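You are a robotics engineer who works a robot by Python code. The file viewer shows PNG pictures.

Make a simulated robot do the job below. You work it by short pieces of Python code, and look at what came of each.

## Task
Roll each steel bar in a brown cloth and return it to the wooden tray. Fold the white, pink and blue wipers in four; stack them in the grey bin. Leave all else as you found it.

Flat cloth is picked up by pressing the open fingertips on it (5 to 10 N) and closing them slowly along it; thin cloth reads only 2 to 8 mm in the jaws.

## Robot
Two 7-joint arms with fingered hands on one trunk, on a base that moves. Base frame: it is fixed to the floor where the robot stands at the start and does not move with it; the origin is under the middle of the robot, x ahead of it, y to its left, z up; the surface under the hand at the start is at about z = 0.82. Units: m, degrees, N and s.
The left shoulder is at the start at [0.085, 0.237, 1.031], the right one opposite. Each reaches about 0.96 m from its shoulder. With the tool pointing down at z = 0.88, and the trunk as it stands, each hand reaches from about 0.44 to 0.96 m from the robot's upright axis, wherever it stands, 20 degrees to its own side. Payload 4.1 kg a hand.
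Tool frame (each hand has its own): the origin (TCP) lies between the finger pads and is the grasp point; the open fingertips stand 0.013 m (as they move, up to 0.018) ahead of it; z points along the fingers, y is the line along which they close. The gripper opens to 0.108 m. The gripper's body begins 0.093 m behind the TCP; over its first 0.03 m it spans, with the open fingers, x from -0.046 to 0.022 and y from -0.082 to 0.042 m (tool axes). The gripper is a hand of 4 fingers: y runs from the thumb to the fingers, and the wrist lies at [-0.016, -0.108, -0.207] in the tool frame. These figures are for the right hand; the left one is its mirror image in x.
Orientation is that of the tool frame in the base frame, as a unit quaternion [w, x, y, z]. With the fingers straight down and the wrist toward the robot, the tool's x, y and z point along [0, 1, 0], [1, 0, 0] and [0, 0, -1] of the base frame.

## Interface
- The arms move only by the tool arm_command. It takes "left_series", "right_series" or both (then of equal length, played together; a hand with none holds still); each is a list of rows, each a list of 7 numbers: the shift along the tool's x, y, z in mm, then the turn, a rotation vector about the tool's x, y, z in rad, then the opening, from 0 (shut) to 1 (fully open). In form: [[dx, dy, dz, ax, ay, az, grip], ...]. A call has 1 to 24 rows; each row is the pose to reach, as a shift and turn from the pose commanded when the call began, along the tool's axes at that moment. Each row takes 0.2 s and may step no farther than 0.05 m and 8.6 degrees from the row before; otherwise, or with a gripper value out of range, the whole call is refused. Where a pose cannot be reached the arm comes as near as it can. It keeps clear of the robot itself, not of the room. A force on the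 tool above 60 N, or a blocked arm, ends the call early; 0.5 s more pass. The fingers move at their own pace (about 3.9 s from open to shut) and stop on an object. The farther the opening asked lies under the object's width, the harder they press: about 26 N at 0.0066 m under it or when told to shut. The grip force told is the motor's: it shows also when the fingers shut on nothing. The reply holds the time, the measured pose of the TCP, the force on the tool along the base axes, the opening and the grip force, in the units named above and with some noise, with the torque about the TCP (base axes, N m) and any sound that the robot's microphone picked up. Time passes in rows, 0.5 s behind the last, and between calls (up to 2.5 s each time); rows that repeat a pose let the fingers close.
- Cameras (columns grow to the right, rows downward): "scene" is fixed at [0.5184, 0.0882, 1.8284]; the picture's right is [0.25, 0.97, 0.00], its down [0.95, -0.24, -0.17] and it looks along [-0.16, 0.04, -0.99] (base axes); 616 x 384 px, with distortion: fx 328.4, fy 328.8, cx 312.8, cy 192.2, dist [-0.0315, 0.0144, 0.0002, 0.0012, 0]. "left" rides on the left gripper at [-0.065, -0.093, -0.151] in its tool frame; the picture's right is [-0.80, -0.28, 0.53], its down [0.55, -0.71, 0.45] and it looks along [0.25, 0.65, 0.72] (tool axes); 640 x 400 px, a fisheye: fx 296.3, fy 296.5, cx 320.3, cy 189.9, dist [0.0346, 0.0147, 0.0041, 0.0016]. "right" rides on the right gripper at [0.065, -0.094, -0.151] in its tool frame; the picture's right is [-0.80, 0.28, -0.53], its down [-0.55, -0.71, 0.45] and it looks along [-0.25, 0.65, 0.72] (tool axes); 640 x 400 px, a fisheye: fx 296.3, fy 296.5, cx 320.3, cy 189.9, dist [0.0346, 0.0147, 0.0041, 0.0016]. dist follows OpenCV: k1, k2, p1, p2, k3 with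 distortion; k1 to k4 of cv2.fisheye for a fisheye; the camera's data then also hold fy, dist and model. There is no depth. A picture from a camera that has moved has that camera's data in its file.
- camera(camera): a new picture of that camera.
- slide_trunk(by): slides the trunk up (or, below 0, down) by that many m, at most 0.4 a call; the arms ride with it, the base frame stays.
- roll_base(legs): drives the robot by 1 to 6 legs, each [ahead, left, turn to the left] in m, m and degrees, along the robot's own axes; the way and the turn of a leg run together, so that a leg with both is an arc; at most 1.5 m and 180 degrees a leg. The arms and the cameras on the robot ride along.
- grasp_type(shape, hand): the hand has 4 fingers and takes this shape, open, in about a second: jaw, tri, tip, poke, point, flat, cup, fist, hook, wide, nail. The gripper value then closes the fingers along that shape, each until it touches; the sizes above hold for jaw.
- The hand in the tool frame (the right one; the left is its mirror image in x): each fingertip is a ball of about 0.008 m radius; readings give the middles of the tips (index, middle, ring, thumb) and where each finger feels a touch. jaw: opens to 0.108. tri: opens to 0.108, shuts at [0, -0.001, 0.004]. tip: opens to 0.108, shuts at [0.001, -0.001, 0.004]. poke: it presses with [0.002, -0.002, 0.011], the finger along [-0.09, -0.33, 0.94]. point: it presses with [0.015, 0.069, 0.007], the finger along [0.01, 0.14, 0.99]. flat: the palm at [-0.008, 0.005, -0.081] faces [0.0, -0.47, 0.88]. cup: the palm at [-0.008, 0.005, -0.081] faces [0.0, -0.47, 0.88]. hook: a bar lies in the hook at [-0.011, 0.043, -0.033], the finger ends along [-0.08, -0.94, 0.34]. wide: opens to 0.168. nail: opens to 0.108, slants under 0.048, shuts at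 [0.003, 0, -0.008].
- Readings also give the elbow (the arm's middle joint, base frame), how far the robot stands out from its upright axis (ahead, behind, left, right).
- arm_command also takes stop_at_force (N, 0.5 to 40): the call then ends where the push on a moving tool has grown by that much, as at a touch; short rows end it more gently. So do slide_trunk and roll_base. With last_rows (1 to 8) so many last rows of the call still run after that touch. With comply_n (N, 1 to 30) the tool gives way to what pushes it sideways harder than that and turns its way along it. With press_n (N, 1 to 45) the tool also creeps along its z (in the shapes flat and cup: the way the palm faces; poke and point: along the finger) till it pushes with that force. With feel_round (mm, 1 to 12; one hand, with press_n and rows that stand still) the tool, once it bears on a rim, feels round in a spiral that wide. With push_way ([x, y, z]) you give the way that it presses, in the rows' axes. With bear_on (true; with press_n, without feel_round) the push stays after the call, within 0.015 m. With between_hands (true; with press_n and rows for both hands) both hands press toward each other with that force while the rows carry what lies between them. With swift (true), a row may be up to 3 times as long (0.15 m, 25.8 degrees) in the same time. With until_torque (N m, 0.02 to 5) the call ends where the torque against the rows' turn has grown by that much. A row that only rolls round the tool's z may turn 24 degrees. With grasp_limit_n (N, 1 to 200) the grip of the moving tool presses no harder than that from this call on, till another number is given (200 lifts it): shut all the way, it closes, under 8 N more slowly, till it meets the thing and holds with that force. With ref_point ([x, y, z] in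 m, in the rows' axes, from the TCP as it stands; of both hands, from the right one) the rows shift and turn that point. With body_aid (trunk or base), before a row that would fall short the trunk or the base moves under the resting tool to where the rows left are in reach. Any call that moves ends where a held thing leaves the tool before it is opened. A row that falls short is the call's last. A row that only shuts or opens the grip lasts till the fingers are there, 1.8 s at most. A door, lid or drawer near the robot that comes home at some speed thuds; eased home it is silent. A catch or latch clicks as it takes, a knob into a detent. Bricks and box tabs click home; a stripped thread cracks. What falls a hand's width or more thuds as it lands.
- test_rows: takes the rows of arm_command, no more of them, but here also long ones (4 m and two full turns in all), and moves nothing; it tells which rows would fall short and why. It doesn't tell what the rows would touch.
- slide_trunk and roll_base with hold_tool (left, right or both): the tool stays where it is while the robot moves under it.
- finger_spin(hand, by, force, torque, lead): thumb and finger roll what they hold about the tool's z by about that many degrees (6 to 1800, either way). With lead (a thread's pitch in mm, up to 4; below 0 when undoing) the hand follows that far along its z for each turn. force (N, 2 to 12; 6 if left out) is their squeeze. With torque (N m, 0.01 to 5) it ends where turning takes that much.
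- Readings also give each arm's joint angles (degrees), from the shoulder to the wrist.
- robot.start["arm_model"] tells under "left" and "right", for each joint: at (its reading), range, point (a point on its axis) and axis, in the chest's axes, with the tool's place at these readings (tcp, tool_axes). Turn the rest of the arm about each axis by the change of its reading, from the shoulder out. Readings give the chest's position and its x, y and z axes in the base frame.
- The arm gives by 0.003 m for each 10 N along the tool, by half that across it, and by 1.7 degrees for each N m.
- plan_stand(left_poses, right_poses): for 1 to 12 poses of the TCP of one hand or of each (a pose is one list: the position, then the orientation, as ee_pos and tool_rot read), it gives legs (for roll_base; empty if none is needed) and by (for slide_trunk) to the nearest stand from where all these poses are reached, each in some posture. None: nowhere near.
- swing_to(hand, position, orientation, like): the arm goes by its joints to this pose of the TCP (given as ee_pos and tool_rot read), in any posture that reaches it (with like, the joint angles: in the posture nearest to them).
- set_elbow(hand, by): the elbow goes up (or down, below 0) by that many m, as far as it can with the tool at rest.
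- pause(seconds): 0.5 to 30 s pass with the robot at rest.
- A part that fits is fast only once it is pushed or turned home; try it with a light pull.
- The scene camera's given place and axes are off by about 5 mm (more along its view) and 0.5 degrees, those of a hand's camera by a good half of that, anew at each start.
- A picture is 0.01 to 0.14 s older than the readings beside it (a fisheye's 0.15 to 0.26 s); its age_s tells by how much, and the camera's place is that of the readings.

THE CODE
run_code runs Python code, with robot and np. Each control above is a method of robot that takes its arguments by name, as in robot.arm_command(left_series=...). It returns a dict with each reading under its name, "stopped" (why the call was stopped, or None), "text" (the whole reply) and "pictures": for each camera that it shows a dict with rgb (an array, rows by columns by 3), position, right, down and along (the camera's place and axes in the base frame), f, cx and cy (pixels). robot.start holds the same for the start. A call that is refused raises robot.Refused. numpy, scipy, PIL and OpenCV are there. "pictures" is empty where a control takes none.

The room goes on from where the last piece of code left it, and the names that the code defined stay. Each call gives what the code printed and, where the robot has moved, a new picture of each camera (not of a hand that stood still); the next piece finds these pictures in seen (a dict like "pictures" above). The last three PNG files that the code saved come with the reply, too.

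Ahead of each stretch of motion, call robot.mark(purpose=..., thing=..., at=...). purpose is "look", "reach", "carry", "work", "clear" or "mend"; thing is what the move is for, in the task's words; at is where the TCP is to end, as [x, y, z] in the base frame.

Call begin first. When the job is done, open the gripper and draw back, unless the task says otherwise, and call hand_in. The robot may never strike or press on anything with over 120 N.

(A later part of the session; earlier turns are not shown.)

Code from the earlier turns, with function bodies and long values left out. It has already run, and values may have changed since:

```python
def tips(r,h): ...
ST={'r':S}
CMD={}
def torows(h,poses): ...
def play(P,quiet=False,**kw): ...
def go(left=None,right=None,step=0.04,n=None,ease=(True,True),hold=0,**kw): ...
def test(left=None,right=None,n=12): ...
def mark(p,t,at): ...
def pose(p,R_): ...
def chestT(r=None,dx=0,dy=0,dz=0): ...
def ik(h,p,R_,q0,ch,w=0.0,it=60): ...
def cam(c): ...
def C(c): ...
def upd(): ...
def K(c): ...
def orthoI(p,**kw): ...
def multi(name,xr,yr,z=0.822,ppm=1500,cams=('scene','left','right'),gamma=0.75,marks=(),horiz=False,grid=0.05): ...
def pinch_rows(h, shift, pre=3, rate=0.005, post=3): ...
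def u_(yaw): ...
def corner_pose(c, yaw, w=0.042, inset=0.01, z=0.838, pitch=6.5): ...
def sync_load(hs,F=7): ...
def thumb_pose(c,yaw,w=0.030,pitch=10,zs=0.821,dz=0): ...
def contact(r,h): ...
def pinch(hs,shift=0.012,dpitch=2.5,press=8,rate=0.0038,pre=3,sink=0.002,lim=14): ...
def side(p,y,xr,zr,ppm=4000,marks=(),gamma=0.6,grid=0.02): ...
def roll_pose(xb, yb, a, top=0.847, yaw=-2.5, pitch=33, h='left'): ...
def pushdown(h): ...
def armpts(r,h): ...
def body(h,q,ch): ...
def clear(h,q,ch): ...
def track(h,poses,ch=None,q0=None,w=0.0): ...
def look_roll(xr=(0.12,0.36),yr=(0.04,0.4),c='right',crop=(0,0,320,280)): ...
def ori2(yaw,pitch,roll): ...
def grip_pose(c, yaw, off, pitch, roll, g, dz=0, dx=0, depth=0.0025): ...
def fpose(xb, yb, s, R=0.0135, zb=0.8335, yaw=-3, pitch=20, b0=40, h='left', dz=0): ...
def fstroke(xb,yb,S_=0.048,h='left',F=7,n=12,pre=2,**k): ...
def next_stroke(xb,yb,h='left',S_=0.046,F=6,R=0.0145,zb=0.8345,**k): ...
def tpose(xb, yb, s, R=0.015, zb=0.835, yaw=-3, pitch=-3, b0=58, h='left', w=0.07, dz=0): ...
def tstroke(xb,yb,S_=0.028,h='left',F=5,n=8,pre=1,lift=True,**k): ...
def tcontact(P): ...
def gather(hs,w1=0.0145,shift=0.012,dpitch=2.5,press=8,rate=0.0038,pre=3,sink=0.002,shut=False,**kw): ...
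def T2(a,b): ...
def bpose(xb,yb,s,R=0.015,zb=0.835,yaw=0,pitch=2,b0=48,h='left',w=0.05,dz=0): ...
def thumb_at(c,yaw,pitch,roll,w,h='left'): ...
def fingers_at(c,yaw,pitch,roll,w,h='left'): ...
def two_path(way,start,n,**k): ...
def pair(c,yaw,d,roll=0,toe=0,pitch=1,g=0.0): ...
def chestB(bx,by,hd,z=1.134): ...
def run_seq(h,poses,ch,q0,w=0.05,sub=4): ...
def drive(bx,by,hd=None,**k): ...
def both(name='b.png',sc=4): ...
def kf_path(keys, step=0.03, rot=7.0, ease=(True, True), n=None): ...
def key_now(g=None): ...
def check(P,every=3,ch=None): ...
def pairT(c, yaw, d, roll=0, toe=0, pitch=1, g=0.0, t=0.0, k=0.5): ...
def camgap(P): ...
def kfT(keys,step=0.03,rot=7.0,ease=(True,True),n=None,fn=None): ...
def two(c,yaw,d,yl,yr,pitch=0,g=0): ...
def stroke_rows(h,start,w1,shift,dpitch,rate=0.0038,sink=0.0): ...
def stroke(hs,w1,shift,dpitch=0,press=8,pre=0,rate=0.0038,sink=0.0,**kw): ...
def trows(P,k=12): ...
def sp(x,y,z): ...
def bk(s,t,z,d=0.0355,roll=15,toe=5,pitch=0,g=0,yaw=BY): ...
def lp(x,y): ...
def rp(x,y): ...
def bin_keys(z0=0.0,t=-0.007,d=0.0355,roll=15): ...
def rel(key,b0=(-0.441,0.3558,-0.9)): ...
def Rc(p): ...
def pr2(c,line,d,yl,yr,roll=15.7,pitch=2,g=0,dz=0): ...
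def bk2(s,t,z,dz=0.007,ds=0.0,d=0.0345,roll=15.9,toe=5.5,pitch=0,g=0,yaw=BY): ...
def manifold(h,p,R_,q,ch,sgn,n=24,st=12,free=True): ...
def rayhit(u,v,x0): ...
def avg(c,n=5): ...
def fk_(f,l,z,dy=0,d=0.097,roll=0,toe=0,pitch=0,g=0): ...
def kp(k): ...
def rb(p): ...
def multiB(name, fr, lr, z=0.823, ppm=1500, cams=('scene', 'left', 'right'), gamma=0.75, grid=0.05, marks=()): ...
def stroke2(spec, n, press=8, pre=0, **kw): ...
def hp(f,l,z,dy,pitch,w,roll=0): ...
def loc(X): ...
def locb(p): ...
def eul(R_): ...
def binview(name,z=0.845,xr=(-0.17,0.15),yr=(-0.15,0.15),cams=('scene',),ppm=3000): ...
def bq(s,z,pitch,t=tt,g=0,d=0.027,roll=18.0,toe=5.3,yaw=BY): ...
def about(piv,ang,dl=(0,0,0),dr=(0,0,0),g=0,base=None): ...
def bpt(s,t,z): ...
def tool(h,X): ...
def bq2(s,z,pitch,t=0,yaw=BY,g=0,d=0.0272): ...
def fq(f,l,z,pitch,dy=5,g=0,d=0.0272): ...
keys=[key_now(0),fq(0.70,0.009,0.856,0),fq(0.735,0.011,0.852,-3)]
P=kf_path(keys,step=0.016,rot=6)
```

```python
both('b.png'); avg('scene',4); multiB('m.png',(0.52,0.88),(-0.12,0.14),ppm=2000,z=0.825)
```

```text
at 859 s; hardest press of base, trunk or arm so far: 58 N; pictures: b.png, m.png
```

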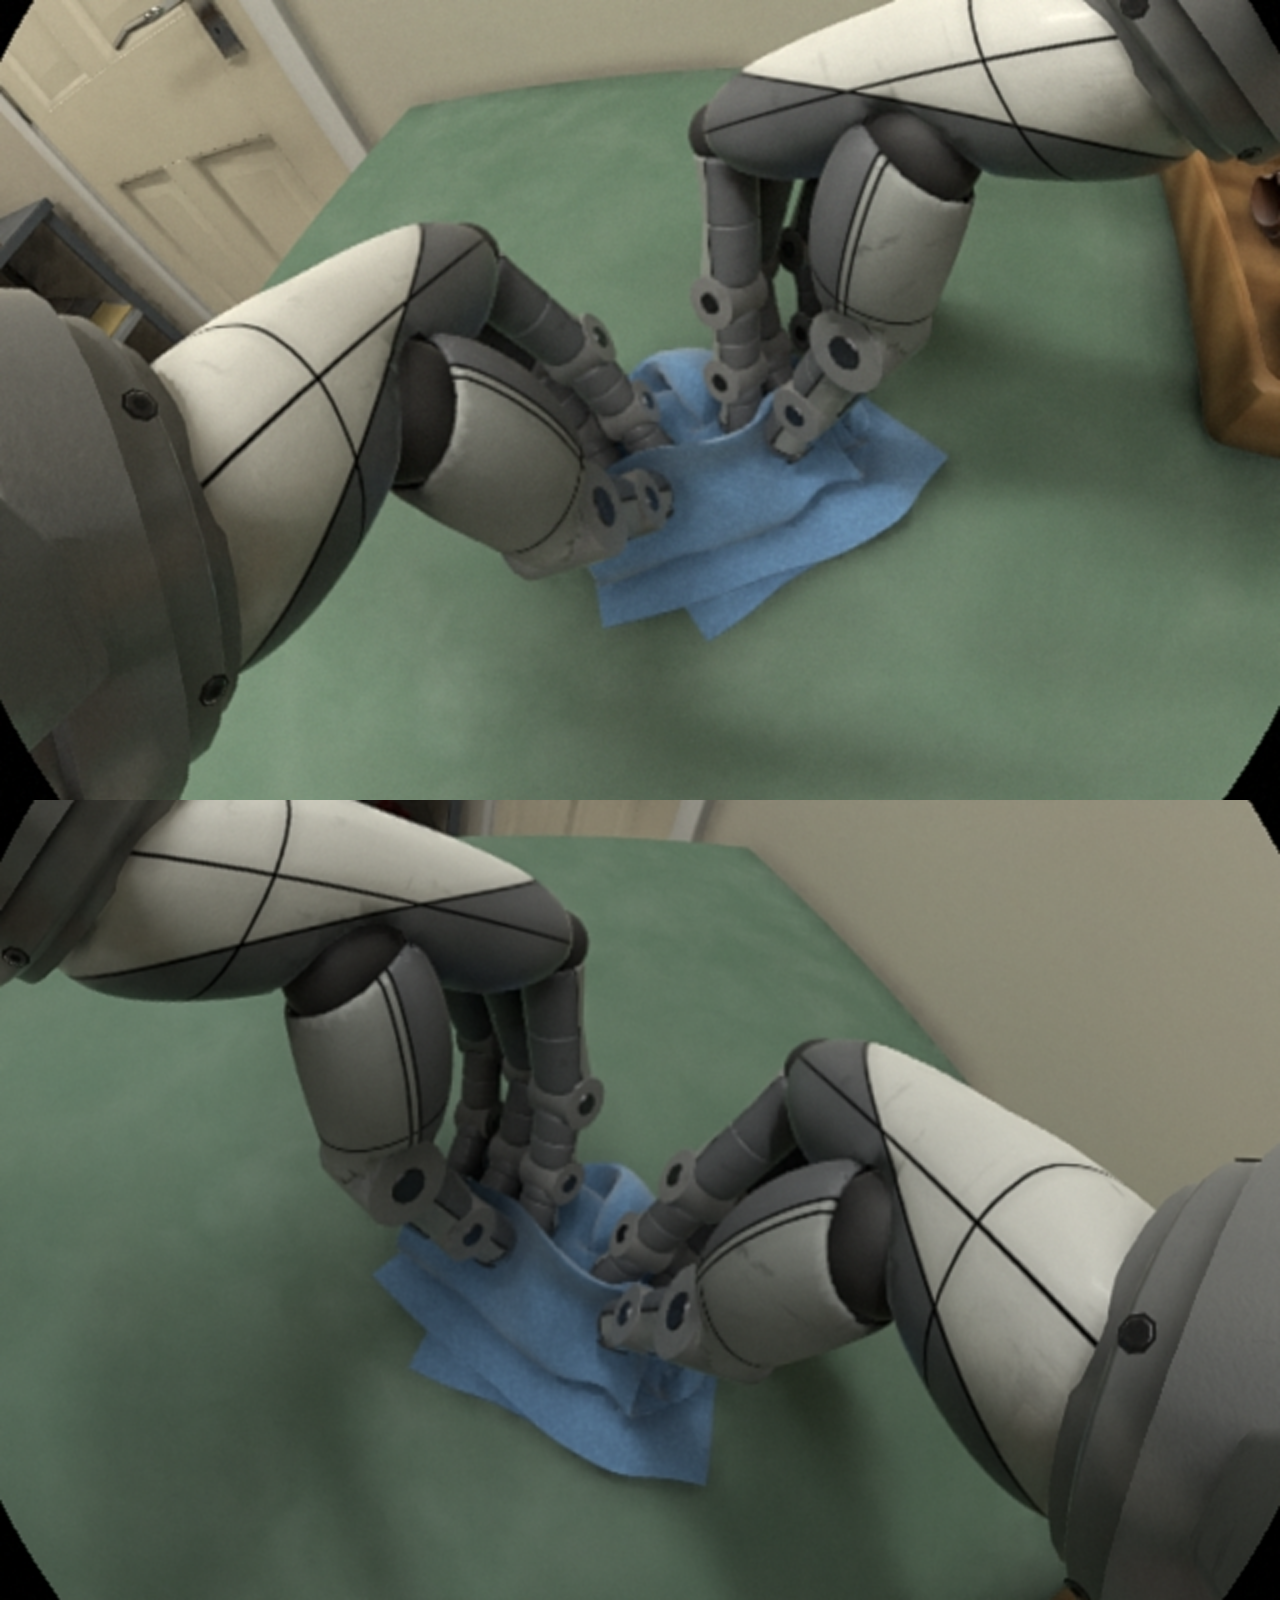

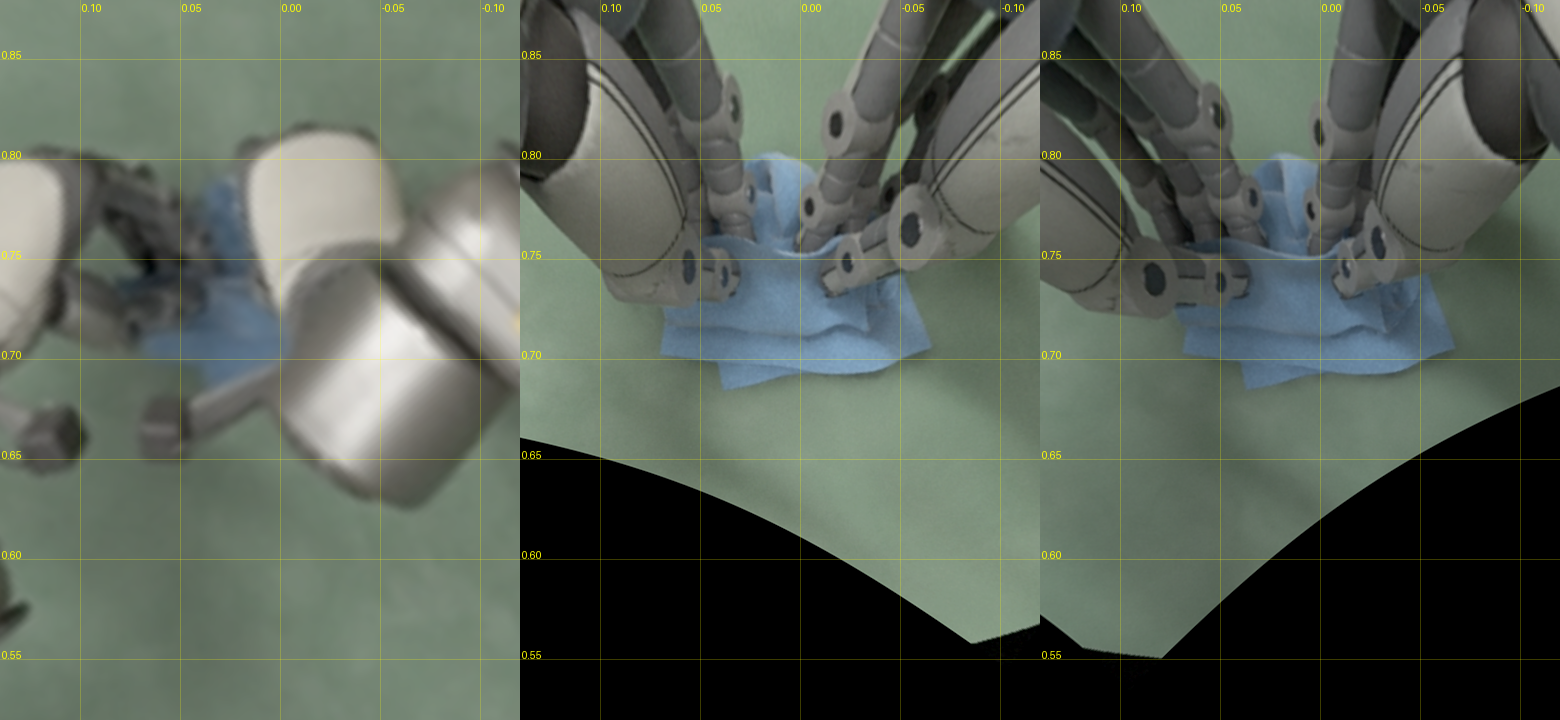

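```python
keys=[key_now(0),fq(0.734,0.006,0.853,3,dy=4,g=0.25),fq(0.732,0.001,0.849,8,dy=2.5,g=0.05/0.108)]
P=kf_path(keys,step=0.016,rot=5); print(len(P['left']),camgap(P)); check(P,every=2)
mark('mend','blue wiper',P['right'][-1][0])
r=play(P,grasp_limit_n=200)
for h in ('left','right'): print(h,[rb(t).tolist() for t in tips(r,h)])
```

```text
10 0.03677035005385823
left err 0.0000 margin [(41, 5), (43, 5), (44, 5), (44, 3), (44, 3), (44, 3)] clear 0.066 [ 51.  32. -53. 100.  25. -67.  75.]
right err 0.0000 margin [(19, 7), (18, 7), (18, 7), (19, 7), (22, 7), (23, 7)] clear 0.118 [  87.   43.  -93.   84. -124.   35.  -98.]
t 861.7 stopped: None | base [-0.1119, 0.0349, 34.8] chest z 1.1298
  left [0.4719, 0.4758, 0.8487] yaw/pitch/roll [ 31.8   7.8 -17.9] F [-1.0, 4.1, 0.3] T [-0.62, -0.19, -0.47] w 0.0473 gf 0.2 elb [-0.001, 0.551, 0.932] q [49.1, 29.3, -49.7, 99.5, 24.1, -69.1, 71.2]
  right [0.5056, 0.4323, 0.8487] yaw/pitch/roll [42.9  8.2 17.9] F [0.1, 0.2, -1.8] T [0.2, 0.1, -0.05] w 0.0436 gf 0.0 elb [0.463, -0.0, 1.203] q [92.9, 42.3, -102.1, 83.6, -124.2, 30.1, -90.6]
  * left joints allow a turn about the tool's z of [140.0, -30.0]
  * right joints allow a turn about the tool's z of [130.0, -120.0]
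  * hardest press of base, trunk or arm so far 58 N
  * stops so far 1
left [[0.762, 0.018, 0.852], [0.764, 0.037, 0.846], [0.764, 0.054, 0.844], [0.7, 0.031, 0.841]]
right [[0.764, -0.014, 0.852], [0.766, -0.032, 0.846], [0.769, -0.049, 0.843], [0.704, -0.032, 0.841]]
at 862 s; hardest press of base, trunk or arm so far: 58 N; pictures: scene, right, left
```

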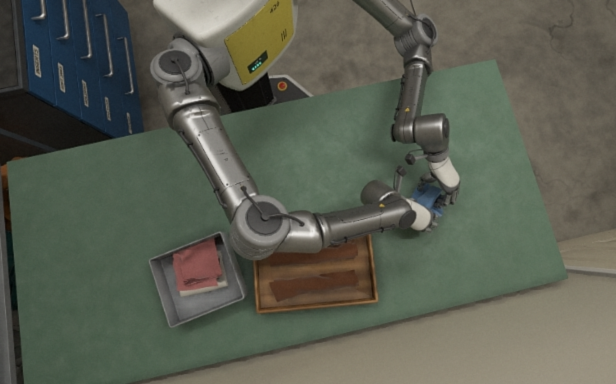

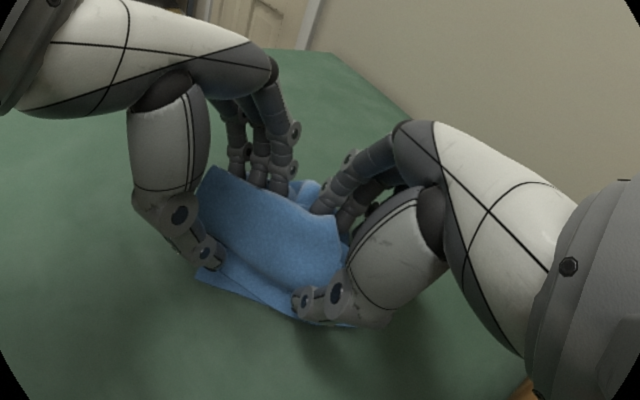

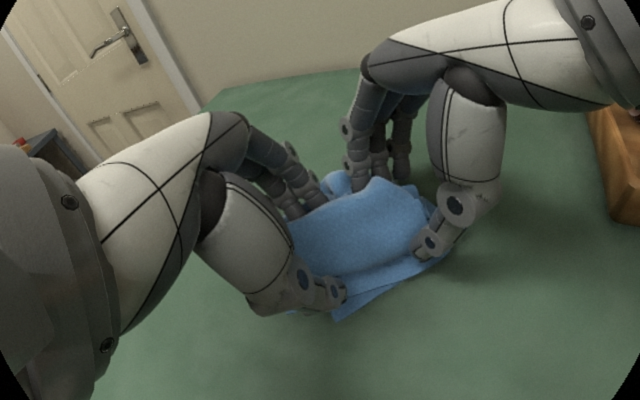

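```python
both('b.png'); avg('scene',4); multiB('m.png',(0.52,0.88),(-0.12,0.14),ppm=2000,z=0.825,marks=[tips(ST['r'],h)[i] for h in ('left','right') for i in (1,3)])
```

```text
at 862 s; hardest press of base, trunk or arm so far: 58 N; pictures: b.png, m.png
```

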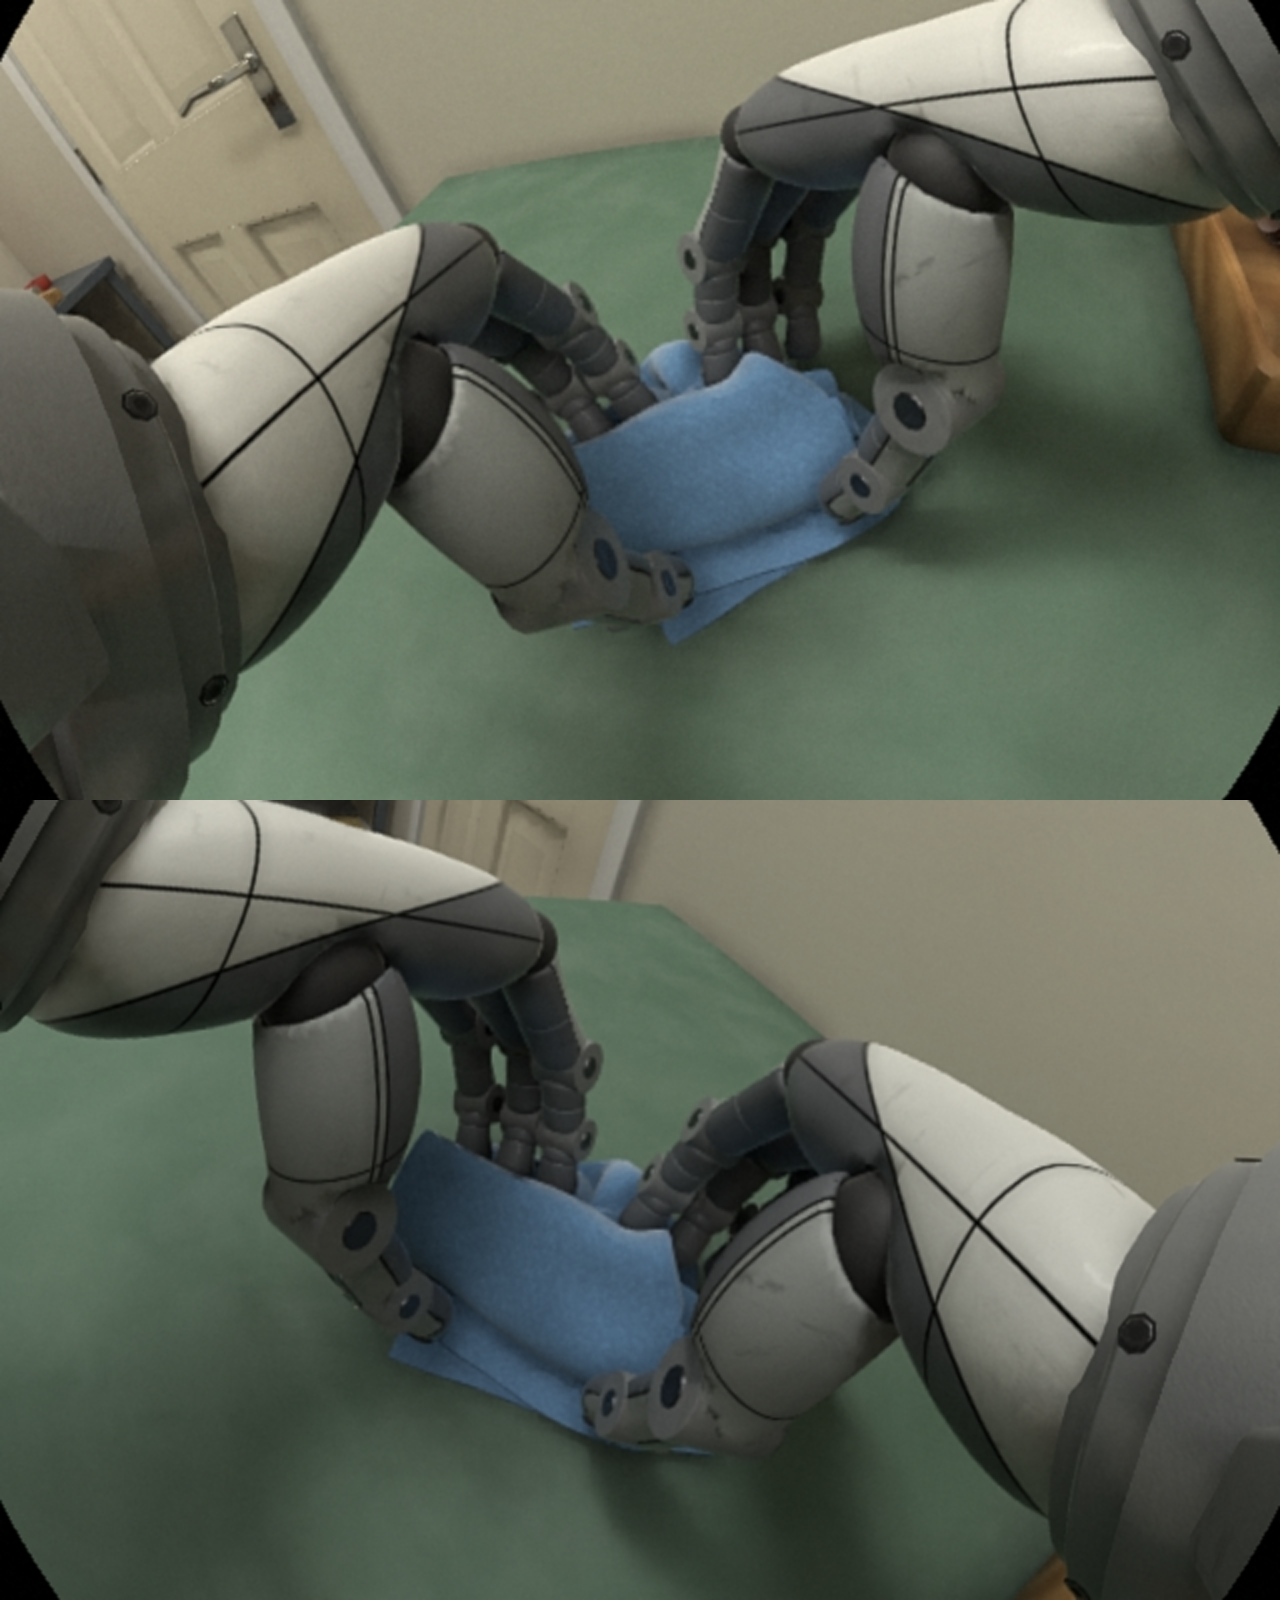

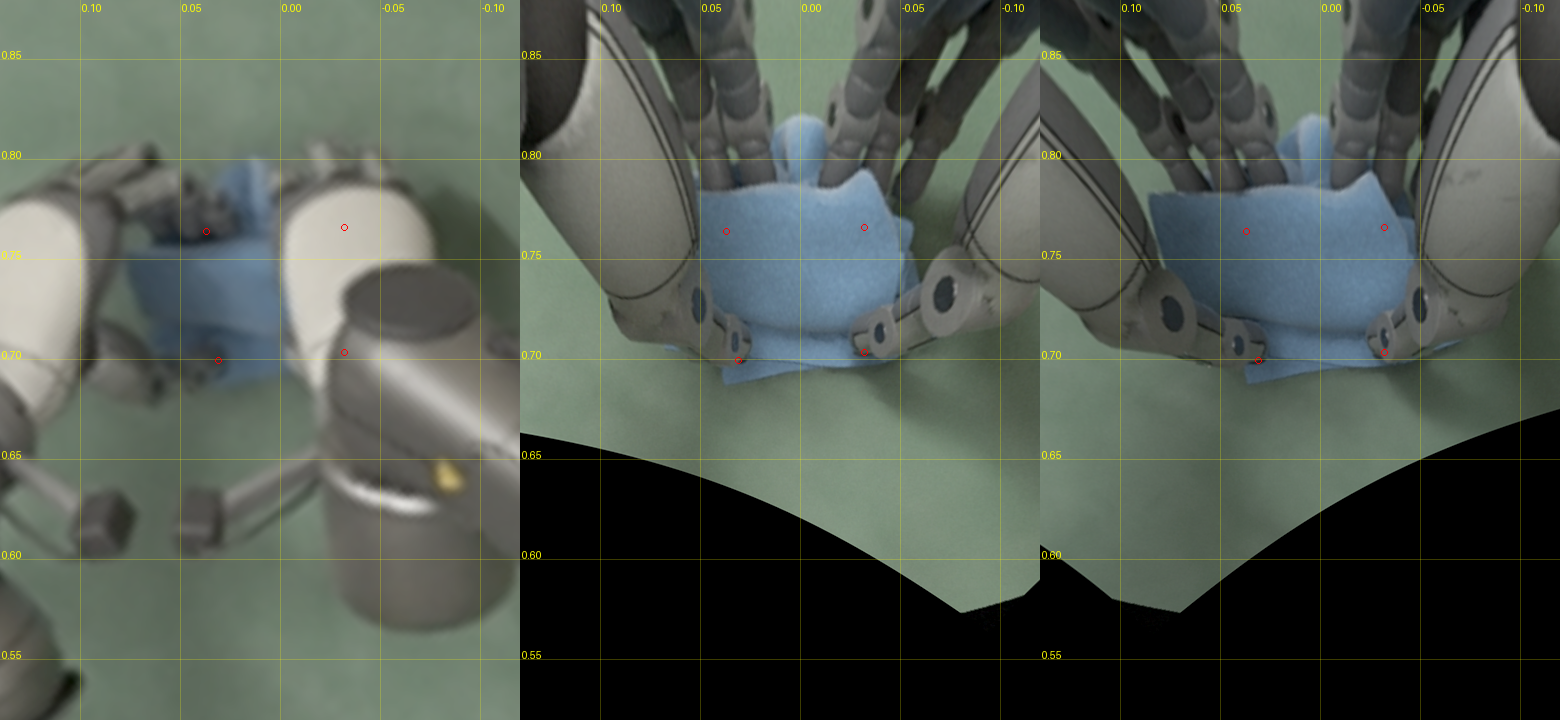

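```python
mark('mend','blue wiper',CMD['right'][0]-u_(43)*0.03)
r=stroke2({'left':(0.05,0.106,-0.030,-3.0,0.0),'right':(0.05,0.106,-0.030,-3.0,0.0)},14,press=6,pre=5)
```

```text
t 866.2 stopped: None | base [-0.1119, 0.0349, 34.8] chest z 1.1297
  left [0.4515, 0.456, 0.8367] yaw/pitch/roll [ 32.7   4.8 -18.1] F [1.6, 1.1, 2.7] T [-0.18, -0.07, 0.06] w 0.1034 gf 0.1 elb [-0.009, 0.548, 0.921] q [47.2, 29.1, -49.8, 103.0, 24.7, -72.5, 72.5]
  right [0.48, 0.419, 0.8376] yaw/pitch/roll [41.7  4.7 18.1] F [-0.2, 2.7, 5.7] T [-0.07, 0.31, -0.17] w 0.1018 gf 0.1 elb [0.464, -0.003, 1.202] q [92.7, 42.7, -102.2, 86.9, -122.6, 32.2, -89.8]
  * left joints allow a turn about the tool's z of [210.0, -30.0]
  * right joints allow a turn about the tool's z of [140.0, -130.0]
  * hardest press of base, trunk or arm so far 58 N
  * stops so far 1
left [[0.762, 0.014, 0.84], [0.764, 0.03, 0.835], [0.766, 0.05, 0.832], [0.638, 0.032, 0.829]]
right [[0.765, -0.007, 0.841], [0.766, -0.025, 0.836], [0.77, -0.043, 0.832], [0.644, -0.036, 0.829]]
at 866 s; hardest press of base, trunk or arm so far: 58 N; pictures: scene, right, left
```

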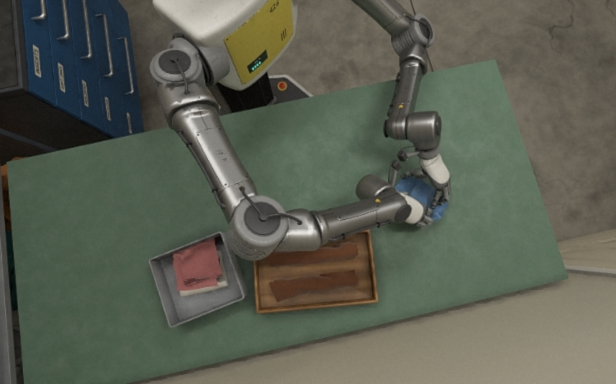

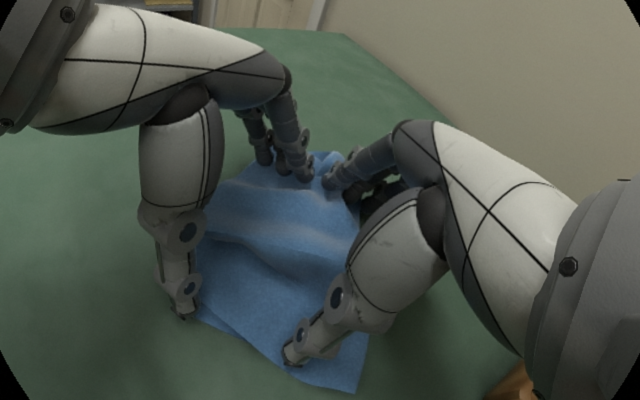

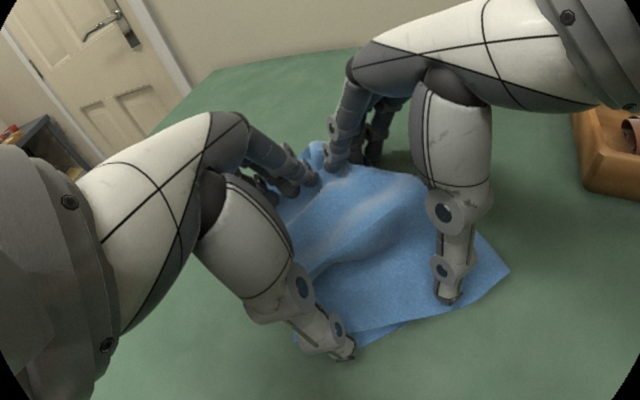

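```python
both('b.png'); avg('scene',4); multiB('m.png',(0.52,0.88),(-0.12,0.14),ppm=2000,z=0.825,marks=[tips(ST['r'],h)[i] for h in ('left','right') for i in (1,3)])
```

```text
at 866 s; hardest press of base, trunk or arm so far: 58 N; pictures: b.png, m.png
```

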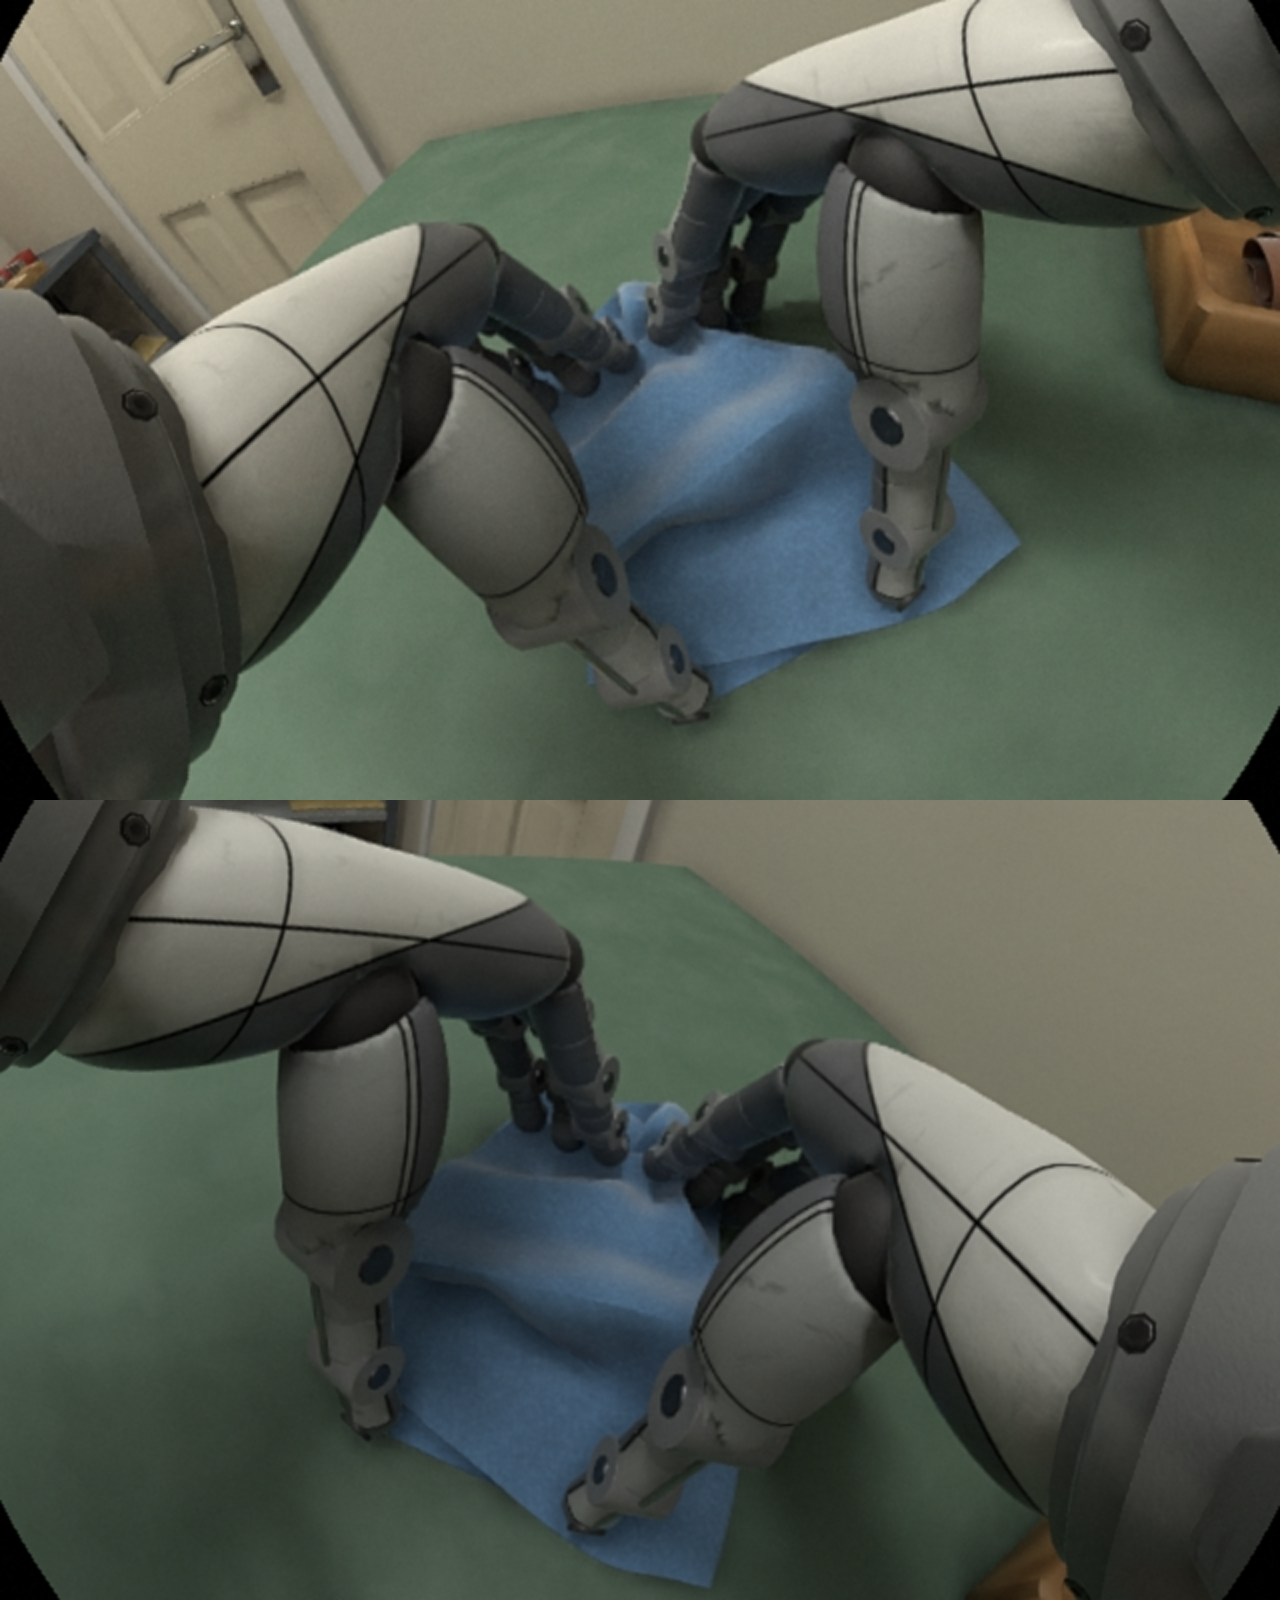

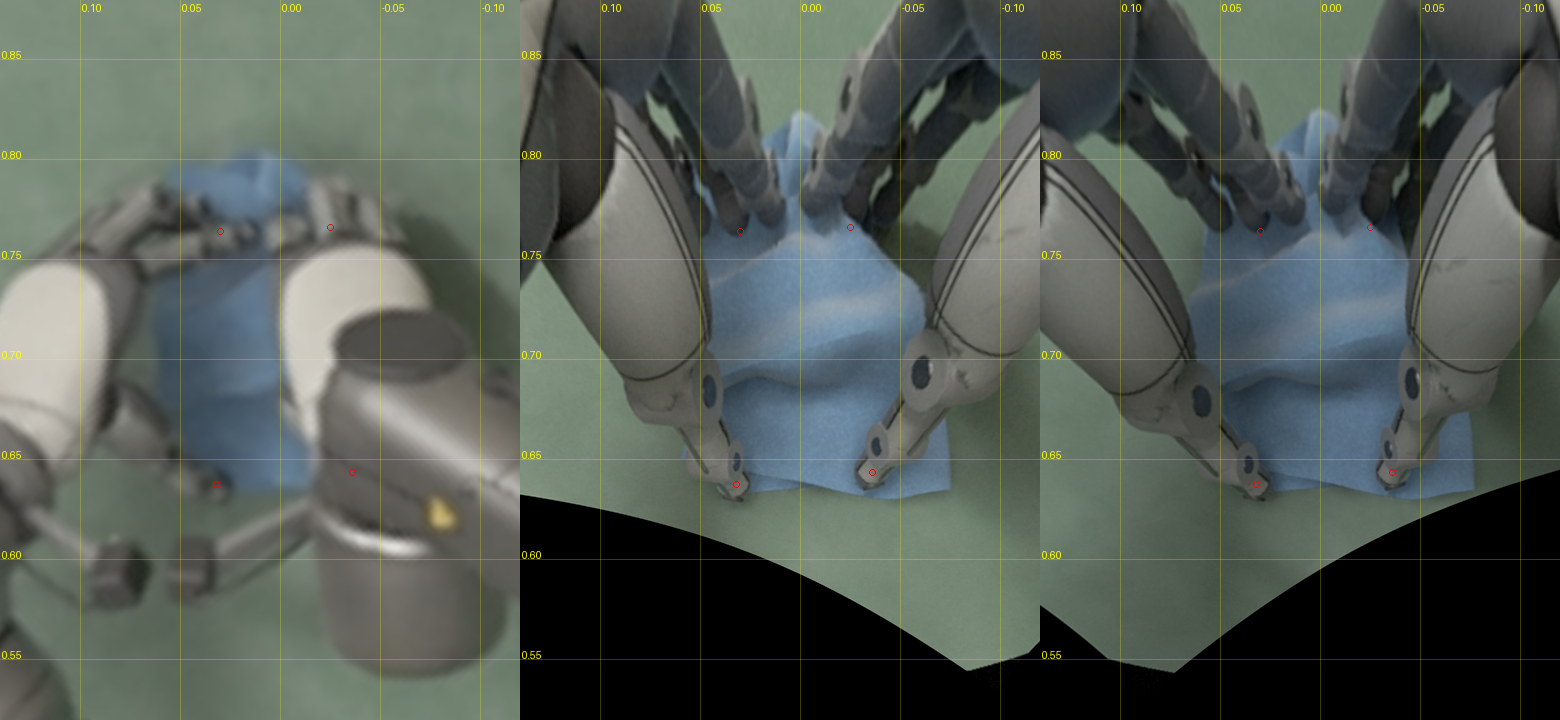

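```python
k=key_now()
keys=[k,fq(0.705,0.0,0.852,5,dy=2.5,g=0.098/0.108),fq(0.708,0.0,0.853,4.5,dy=2.5,g=0.075/0.108),fq(0.709,0.0,0.848,4.5,dy=2.5,g=0.062/0.108)]
P=kf_path(keys,step=0.012,rot=5); print(len(P['left']),camgap(P))
mark('mend','blue wiper',P['right'][-1][0])
r=play(P)
for h in ('left','right'): print(h,[rb(t).tolist() for t in tips(r,h)])
r=stroke2({'left':(0.062,0.106,-0.026,-1.5,0.0),'right':(0.062,0.106,-0.026,-1.5,0.0)},11,press=6,pre=4)
```

```text
9 0.03136803765996565
t 868.8 stopped: None | base [-0.1119, 0.0349, 34.8] chest z 1.1298
  left [0.4533, 0.4609, 0.8481] yaw/pitch/roll [ 31.7   4.7 -17.8] F [-1.3, 3.0, 0.7] T [-0.43, -0.28, -0.26] w 0.0594 gf 0.1 elb [-0.007, 0.552, 0.929] q [48.3, 29.7, -49.0, 103.1, 26.7, -72.9, 70.9]
  right [0.4872, 0.4168, 0.847] yaw/pitch/roll [42.9  4.5 17.7] F [0.2, 0.7, -1.1] T [0.14, 0.24, 0.13] w 0.0614 gf 0.1 elb [0.464, -0.006, 1.211] q [94.0, 43.5, -103.5, 86.1, -118.5, 30.2, -94.4]
  * left joints allow a turn about the tool's z of [160.0, -30.0]
  * right joints allow a turn about the tool's z of [140.0, -10.0]
  * hardest press of base, trunk or arm so far 58 N
  * stops so far 1
left [[0.745, 0.016, 0.85], [0.745, 0.035, 0.844], [0.747, 0.052, 0.843], [0.672, 0.03, 0.842]]
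right [[0.747, -0.015, 0.849], [0.749, -0.032, 0.843], [0.751, -0.05, 0.841], [0.673, -0.036, 0.84]]
t 872.6 stopped: None | base [-0.1119, 0.0349, 34.8] chest z 1.1298
  left [0.4347, 0.4436, 0.8359] yaw/pitch/roll [ 32.7   3.  -17.7] F [-0.9, 1.0, 4.2] T [-0.32, 0.01, -0.14] w 0.1044 gf 0.0 elb [-0.015, 0.548, 0.917] q [46.2, 29.4, -49.6, 106.3, 25.5, -75.7, 72.6]
  right [0.4651, 0.4045, 0.8354] yaw/pitch/roll [42.2  2.9 17.9] F [-0.5, 3.0, 6.2] T [-0.2, 0.16, -0.22] w 0.1043 gf 0.1 elb [0.466, -0.011, 1.204] q [92.7, 44.1, -102.3, 90.1, -121.9, 33.0, -90.2]
  * left joints allow a turn about the tool's z of [220.0, -30.0]
  * right joints allow a turn about the tool's z of [160.0, -150.0]
  * hardest press of base, trunk or arm so far 58 N
  * stops so far 1
left [[0.741, 0.012, 0.837], [0.742, 0.03, 0.831], [0.749, 0.048, 0.83], [0.619, 0.032, 0.83]]
right [[0.744, -0.01, 0.837], [0.749, -0.027, 0.832], [0.749, -0.045, 0.829], [0.623, -0.04, 0.83]]
at 873 s; hardest press of base, trunk or arm so far: 58 N; pictures: scene, right, left
```

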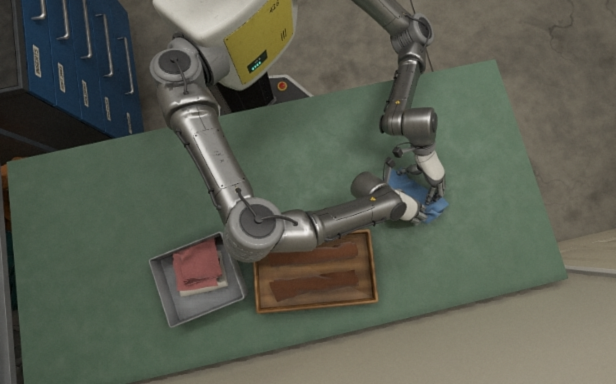

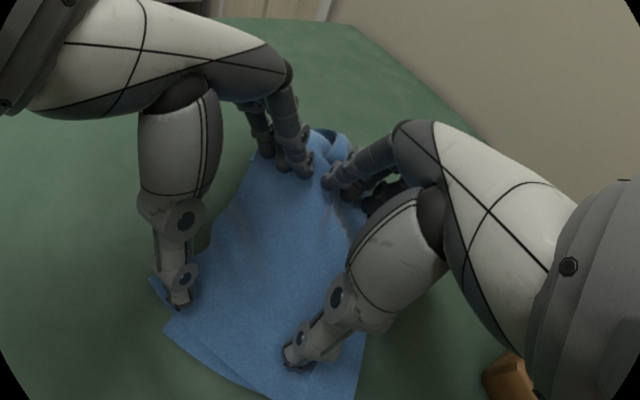

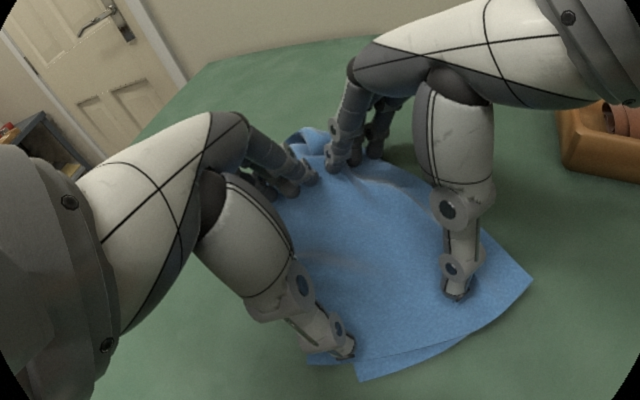

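```python
both('b.png'); avg('scene',4); multiB('m.png',(0.52,0.88),(-0.12,0.14),ppm=2000,z=0.825,marks=[tips(ST['r'],h)[i] for h in ('left','right') for i in (1,3)])
```

```text
at 874 s; hardest press of base, trunk or arm so far: 58 N; pictures: b.png, m.png
```

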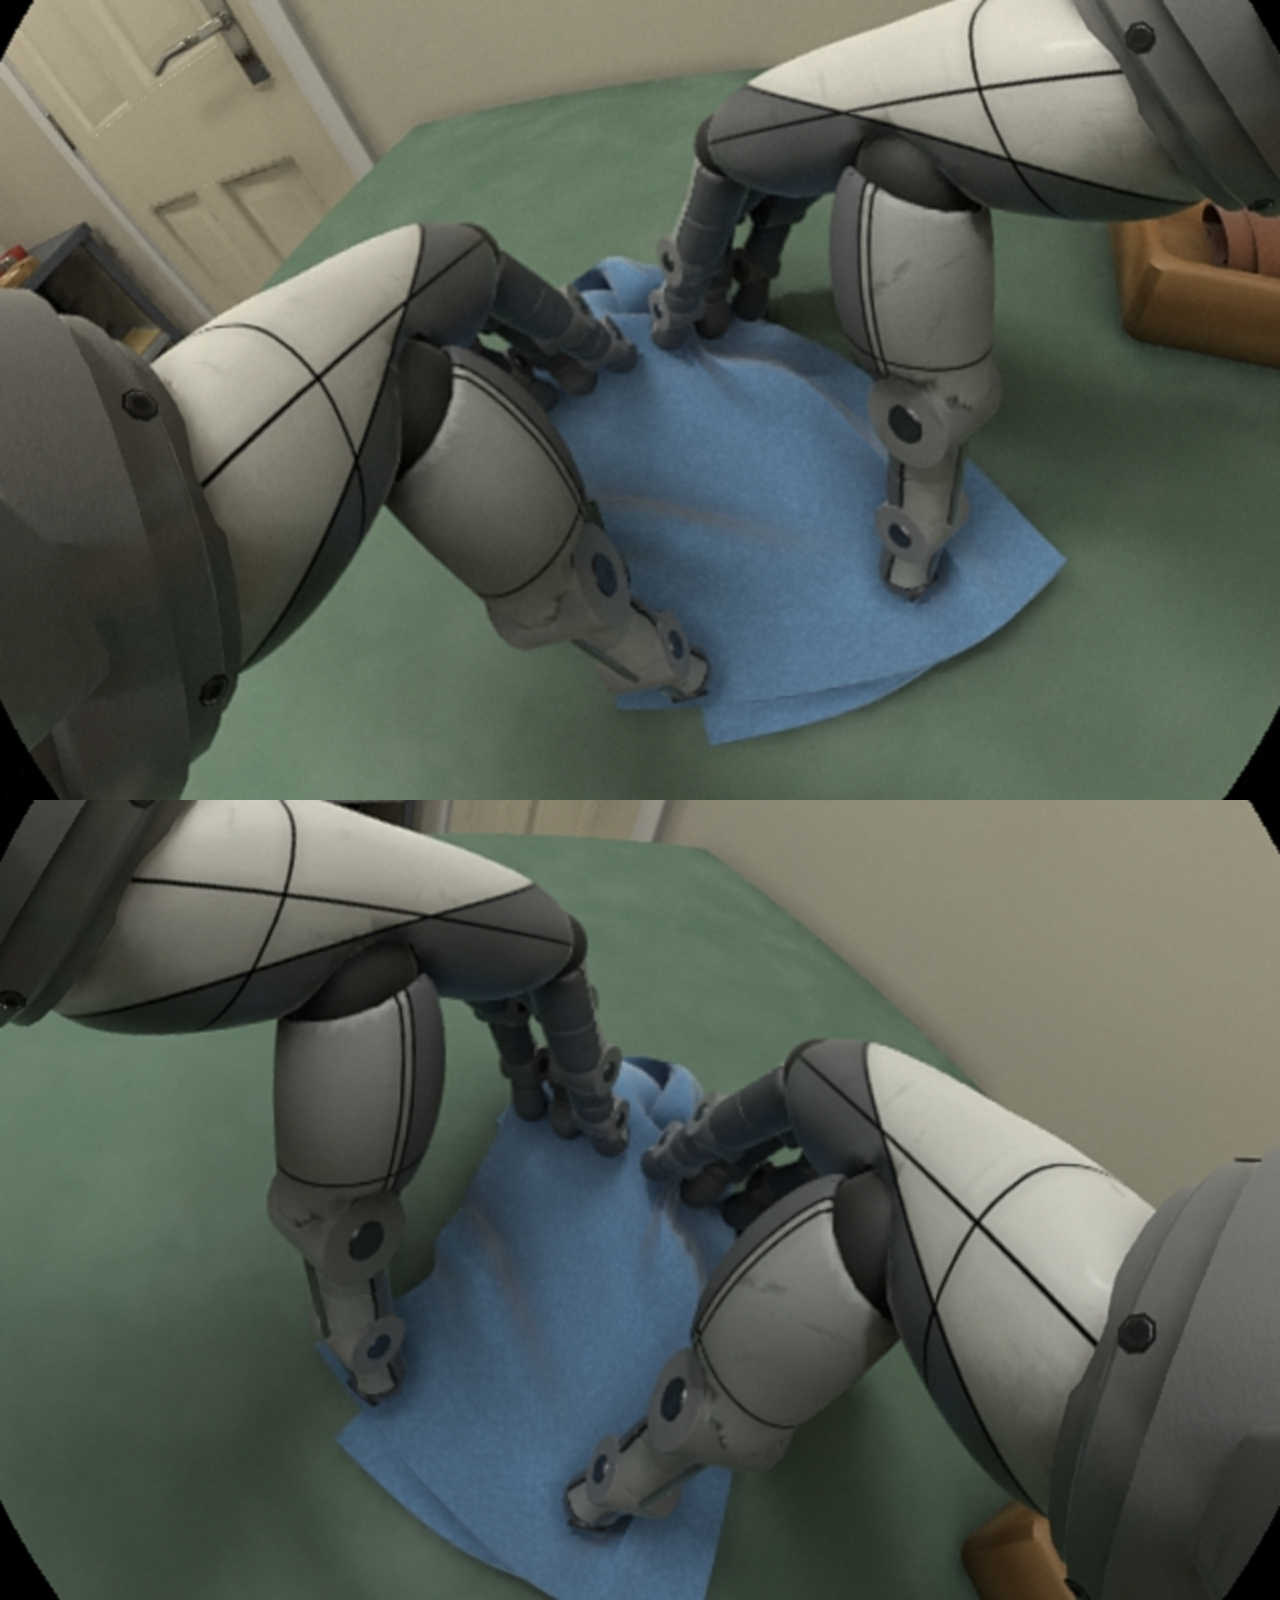

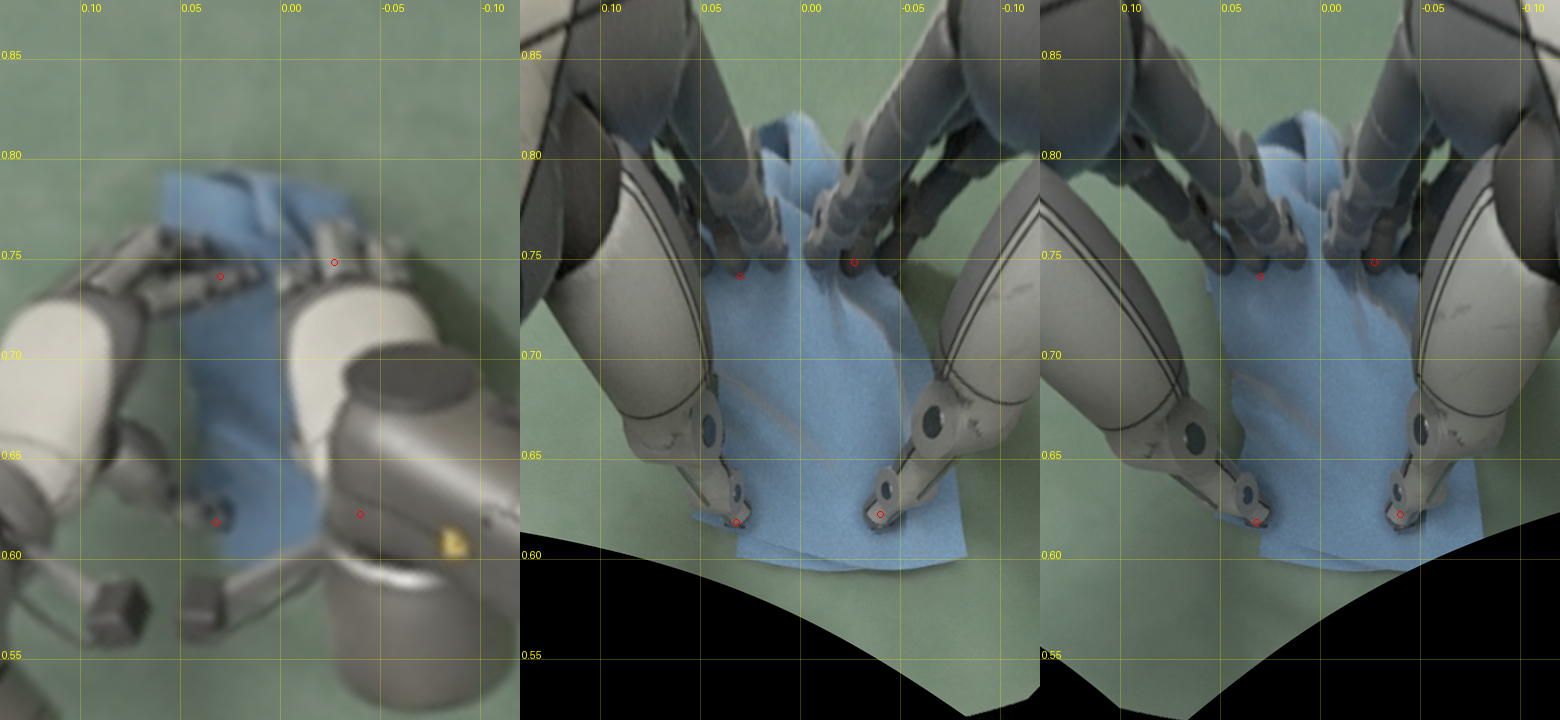

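```python
k=key_now()
keys=[k,fq(0.688,0.0,0.858,3,dy=2.5,g=0.1/0.108,d=0.03),fk_(0.72,0.002,0.905,2.5,0.055,13,4,0,0.075/0.108)]
P=kf_path(keys,step=0.018,rot=5); print(len(P['left']),camgap(P)); check(P)
mark('mend','blue wiper',P['right'][-1][0])
r=play(P)
```

```text
7 0.03551613464295197
left err 0.0000 margin [(37, 3), (35, 5), (35, 5)] clear 0.058 [ 58.  36. -51. 103.  41. -79.  71.]
right err 0.0000 margin [(21, 7), (23, 7), (26, 7)] clear 0.137 [  95.   47.  -98.   82. -100.   39. -117.]
t 875.6 stopped: None | base [-0.1119, 0.0349, 34.8] chest z 1.1297
  left [0.4449, 0.4917, 0.9058] yaw/pitch/roll [ 32.7   0.1 -13.2] F [-1.3, 2.9, 0.4] T [-0.49, -0.32, -0.28] w 0.0721 gf 0.0 elb [0.012, 0.572, 0.977] q [55.5, 32.5, -45.4, 102.8, 37.8, -82.4, 66.2]
  right [0.5115, 0.4034, 0.9033] yaw/pitch/roll [41.5  0.1 13. ] F [-1.6, 0.4, -2.0] T [0.07, -0.28, -0.3] w 0.0764 gf 0.0 elb [0.459, -0.018, 1.247] q [99.2, 46.3, -104.8, 82.2, -97.3, 34.7, -115.3]
  * left joints allow a turn about the tool's z of [140.0, -40.0]
  * right joints allow a turn about the tool's z of [120.0, -20.0]
  * hardest press of base, trunk or arm so far 58 N
  * stops so far 1
at 876 s; hardest press of base, trunk or arm so far: 58 N; pictures: scene, right, left
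```

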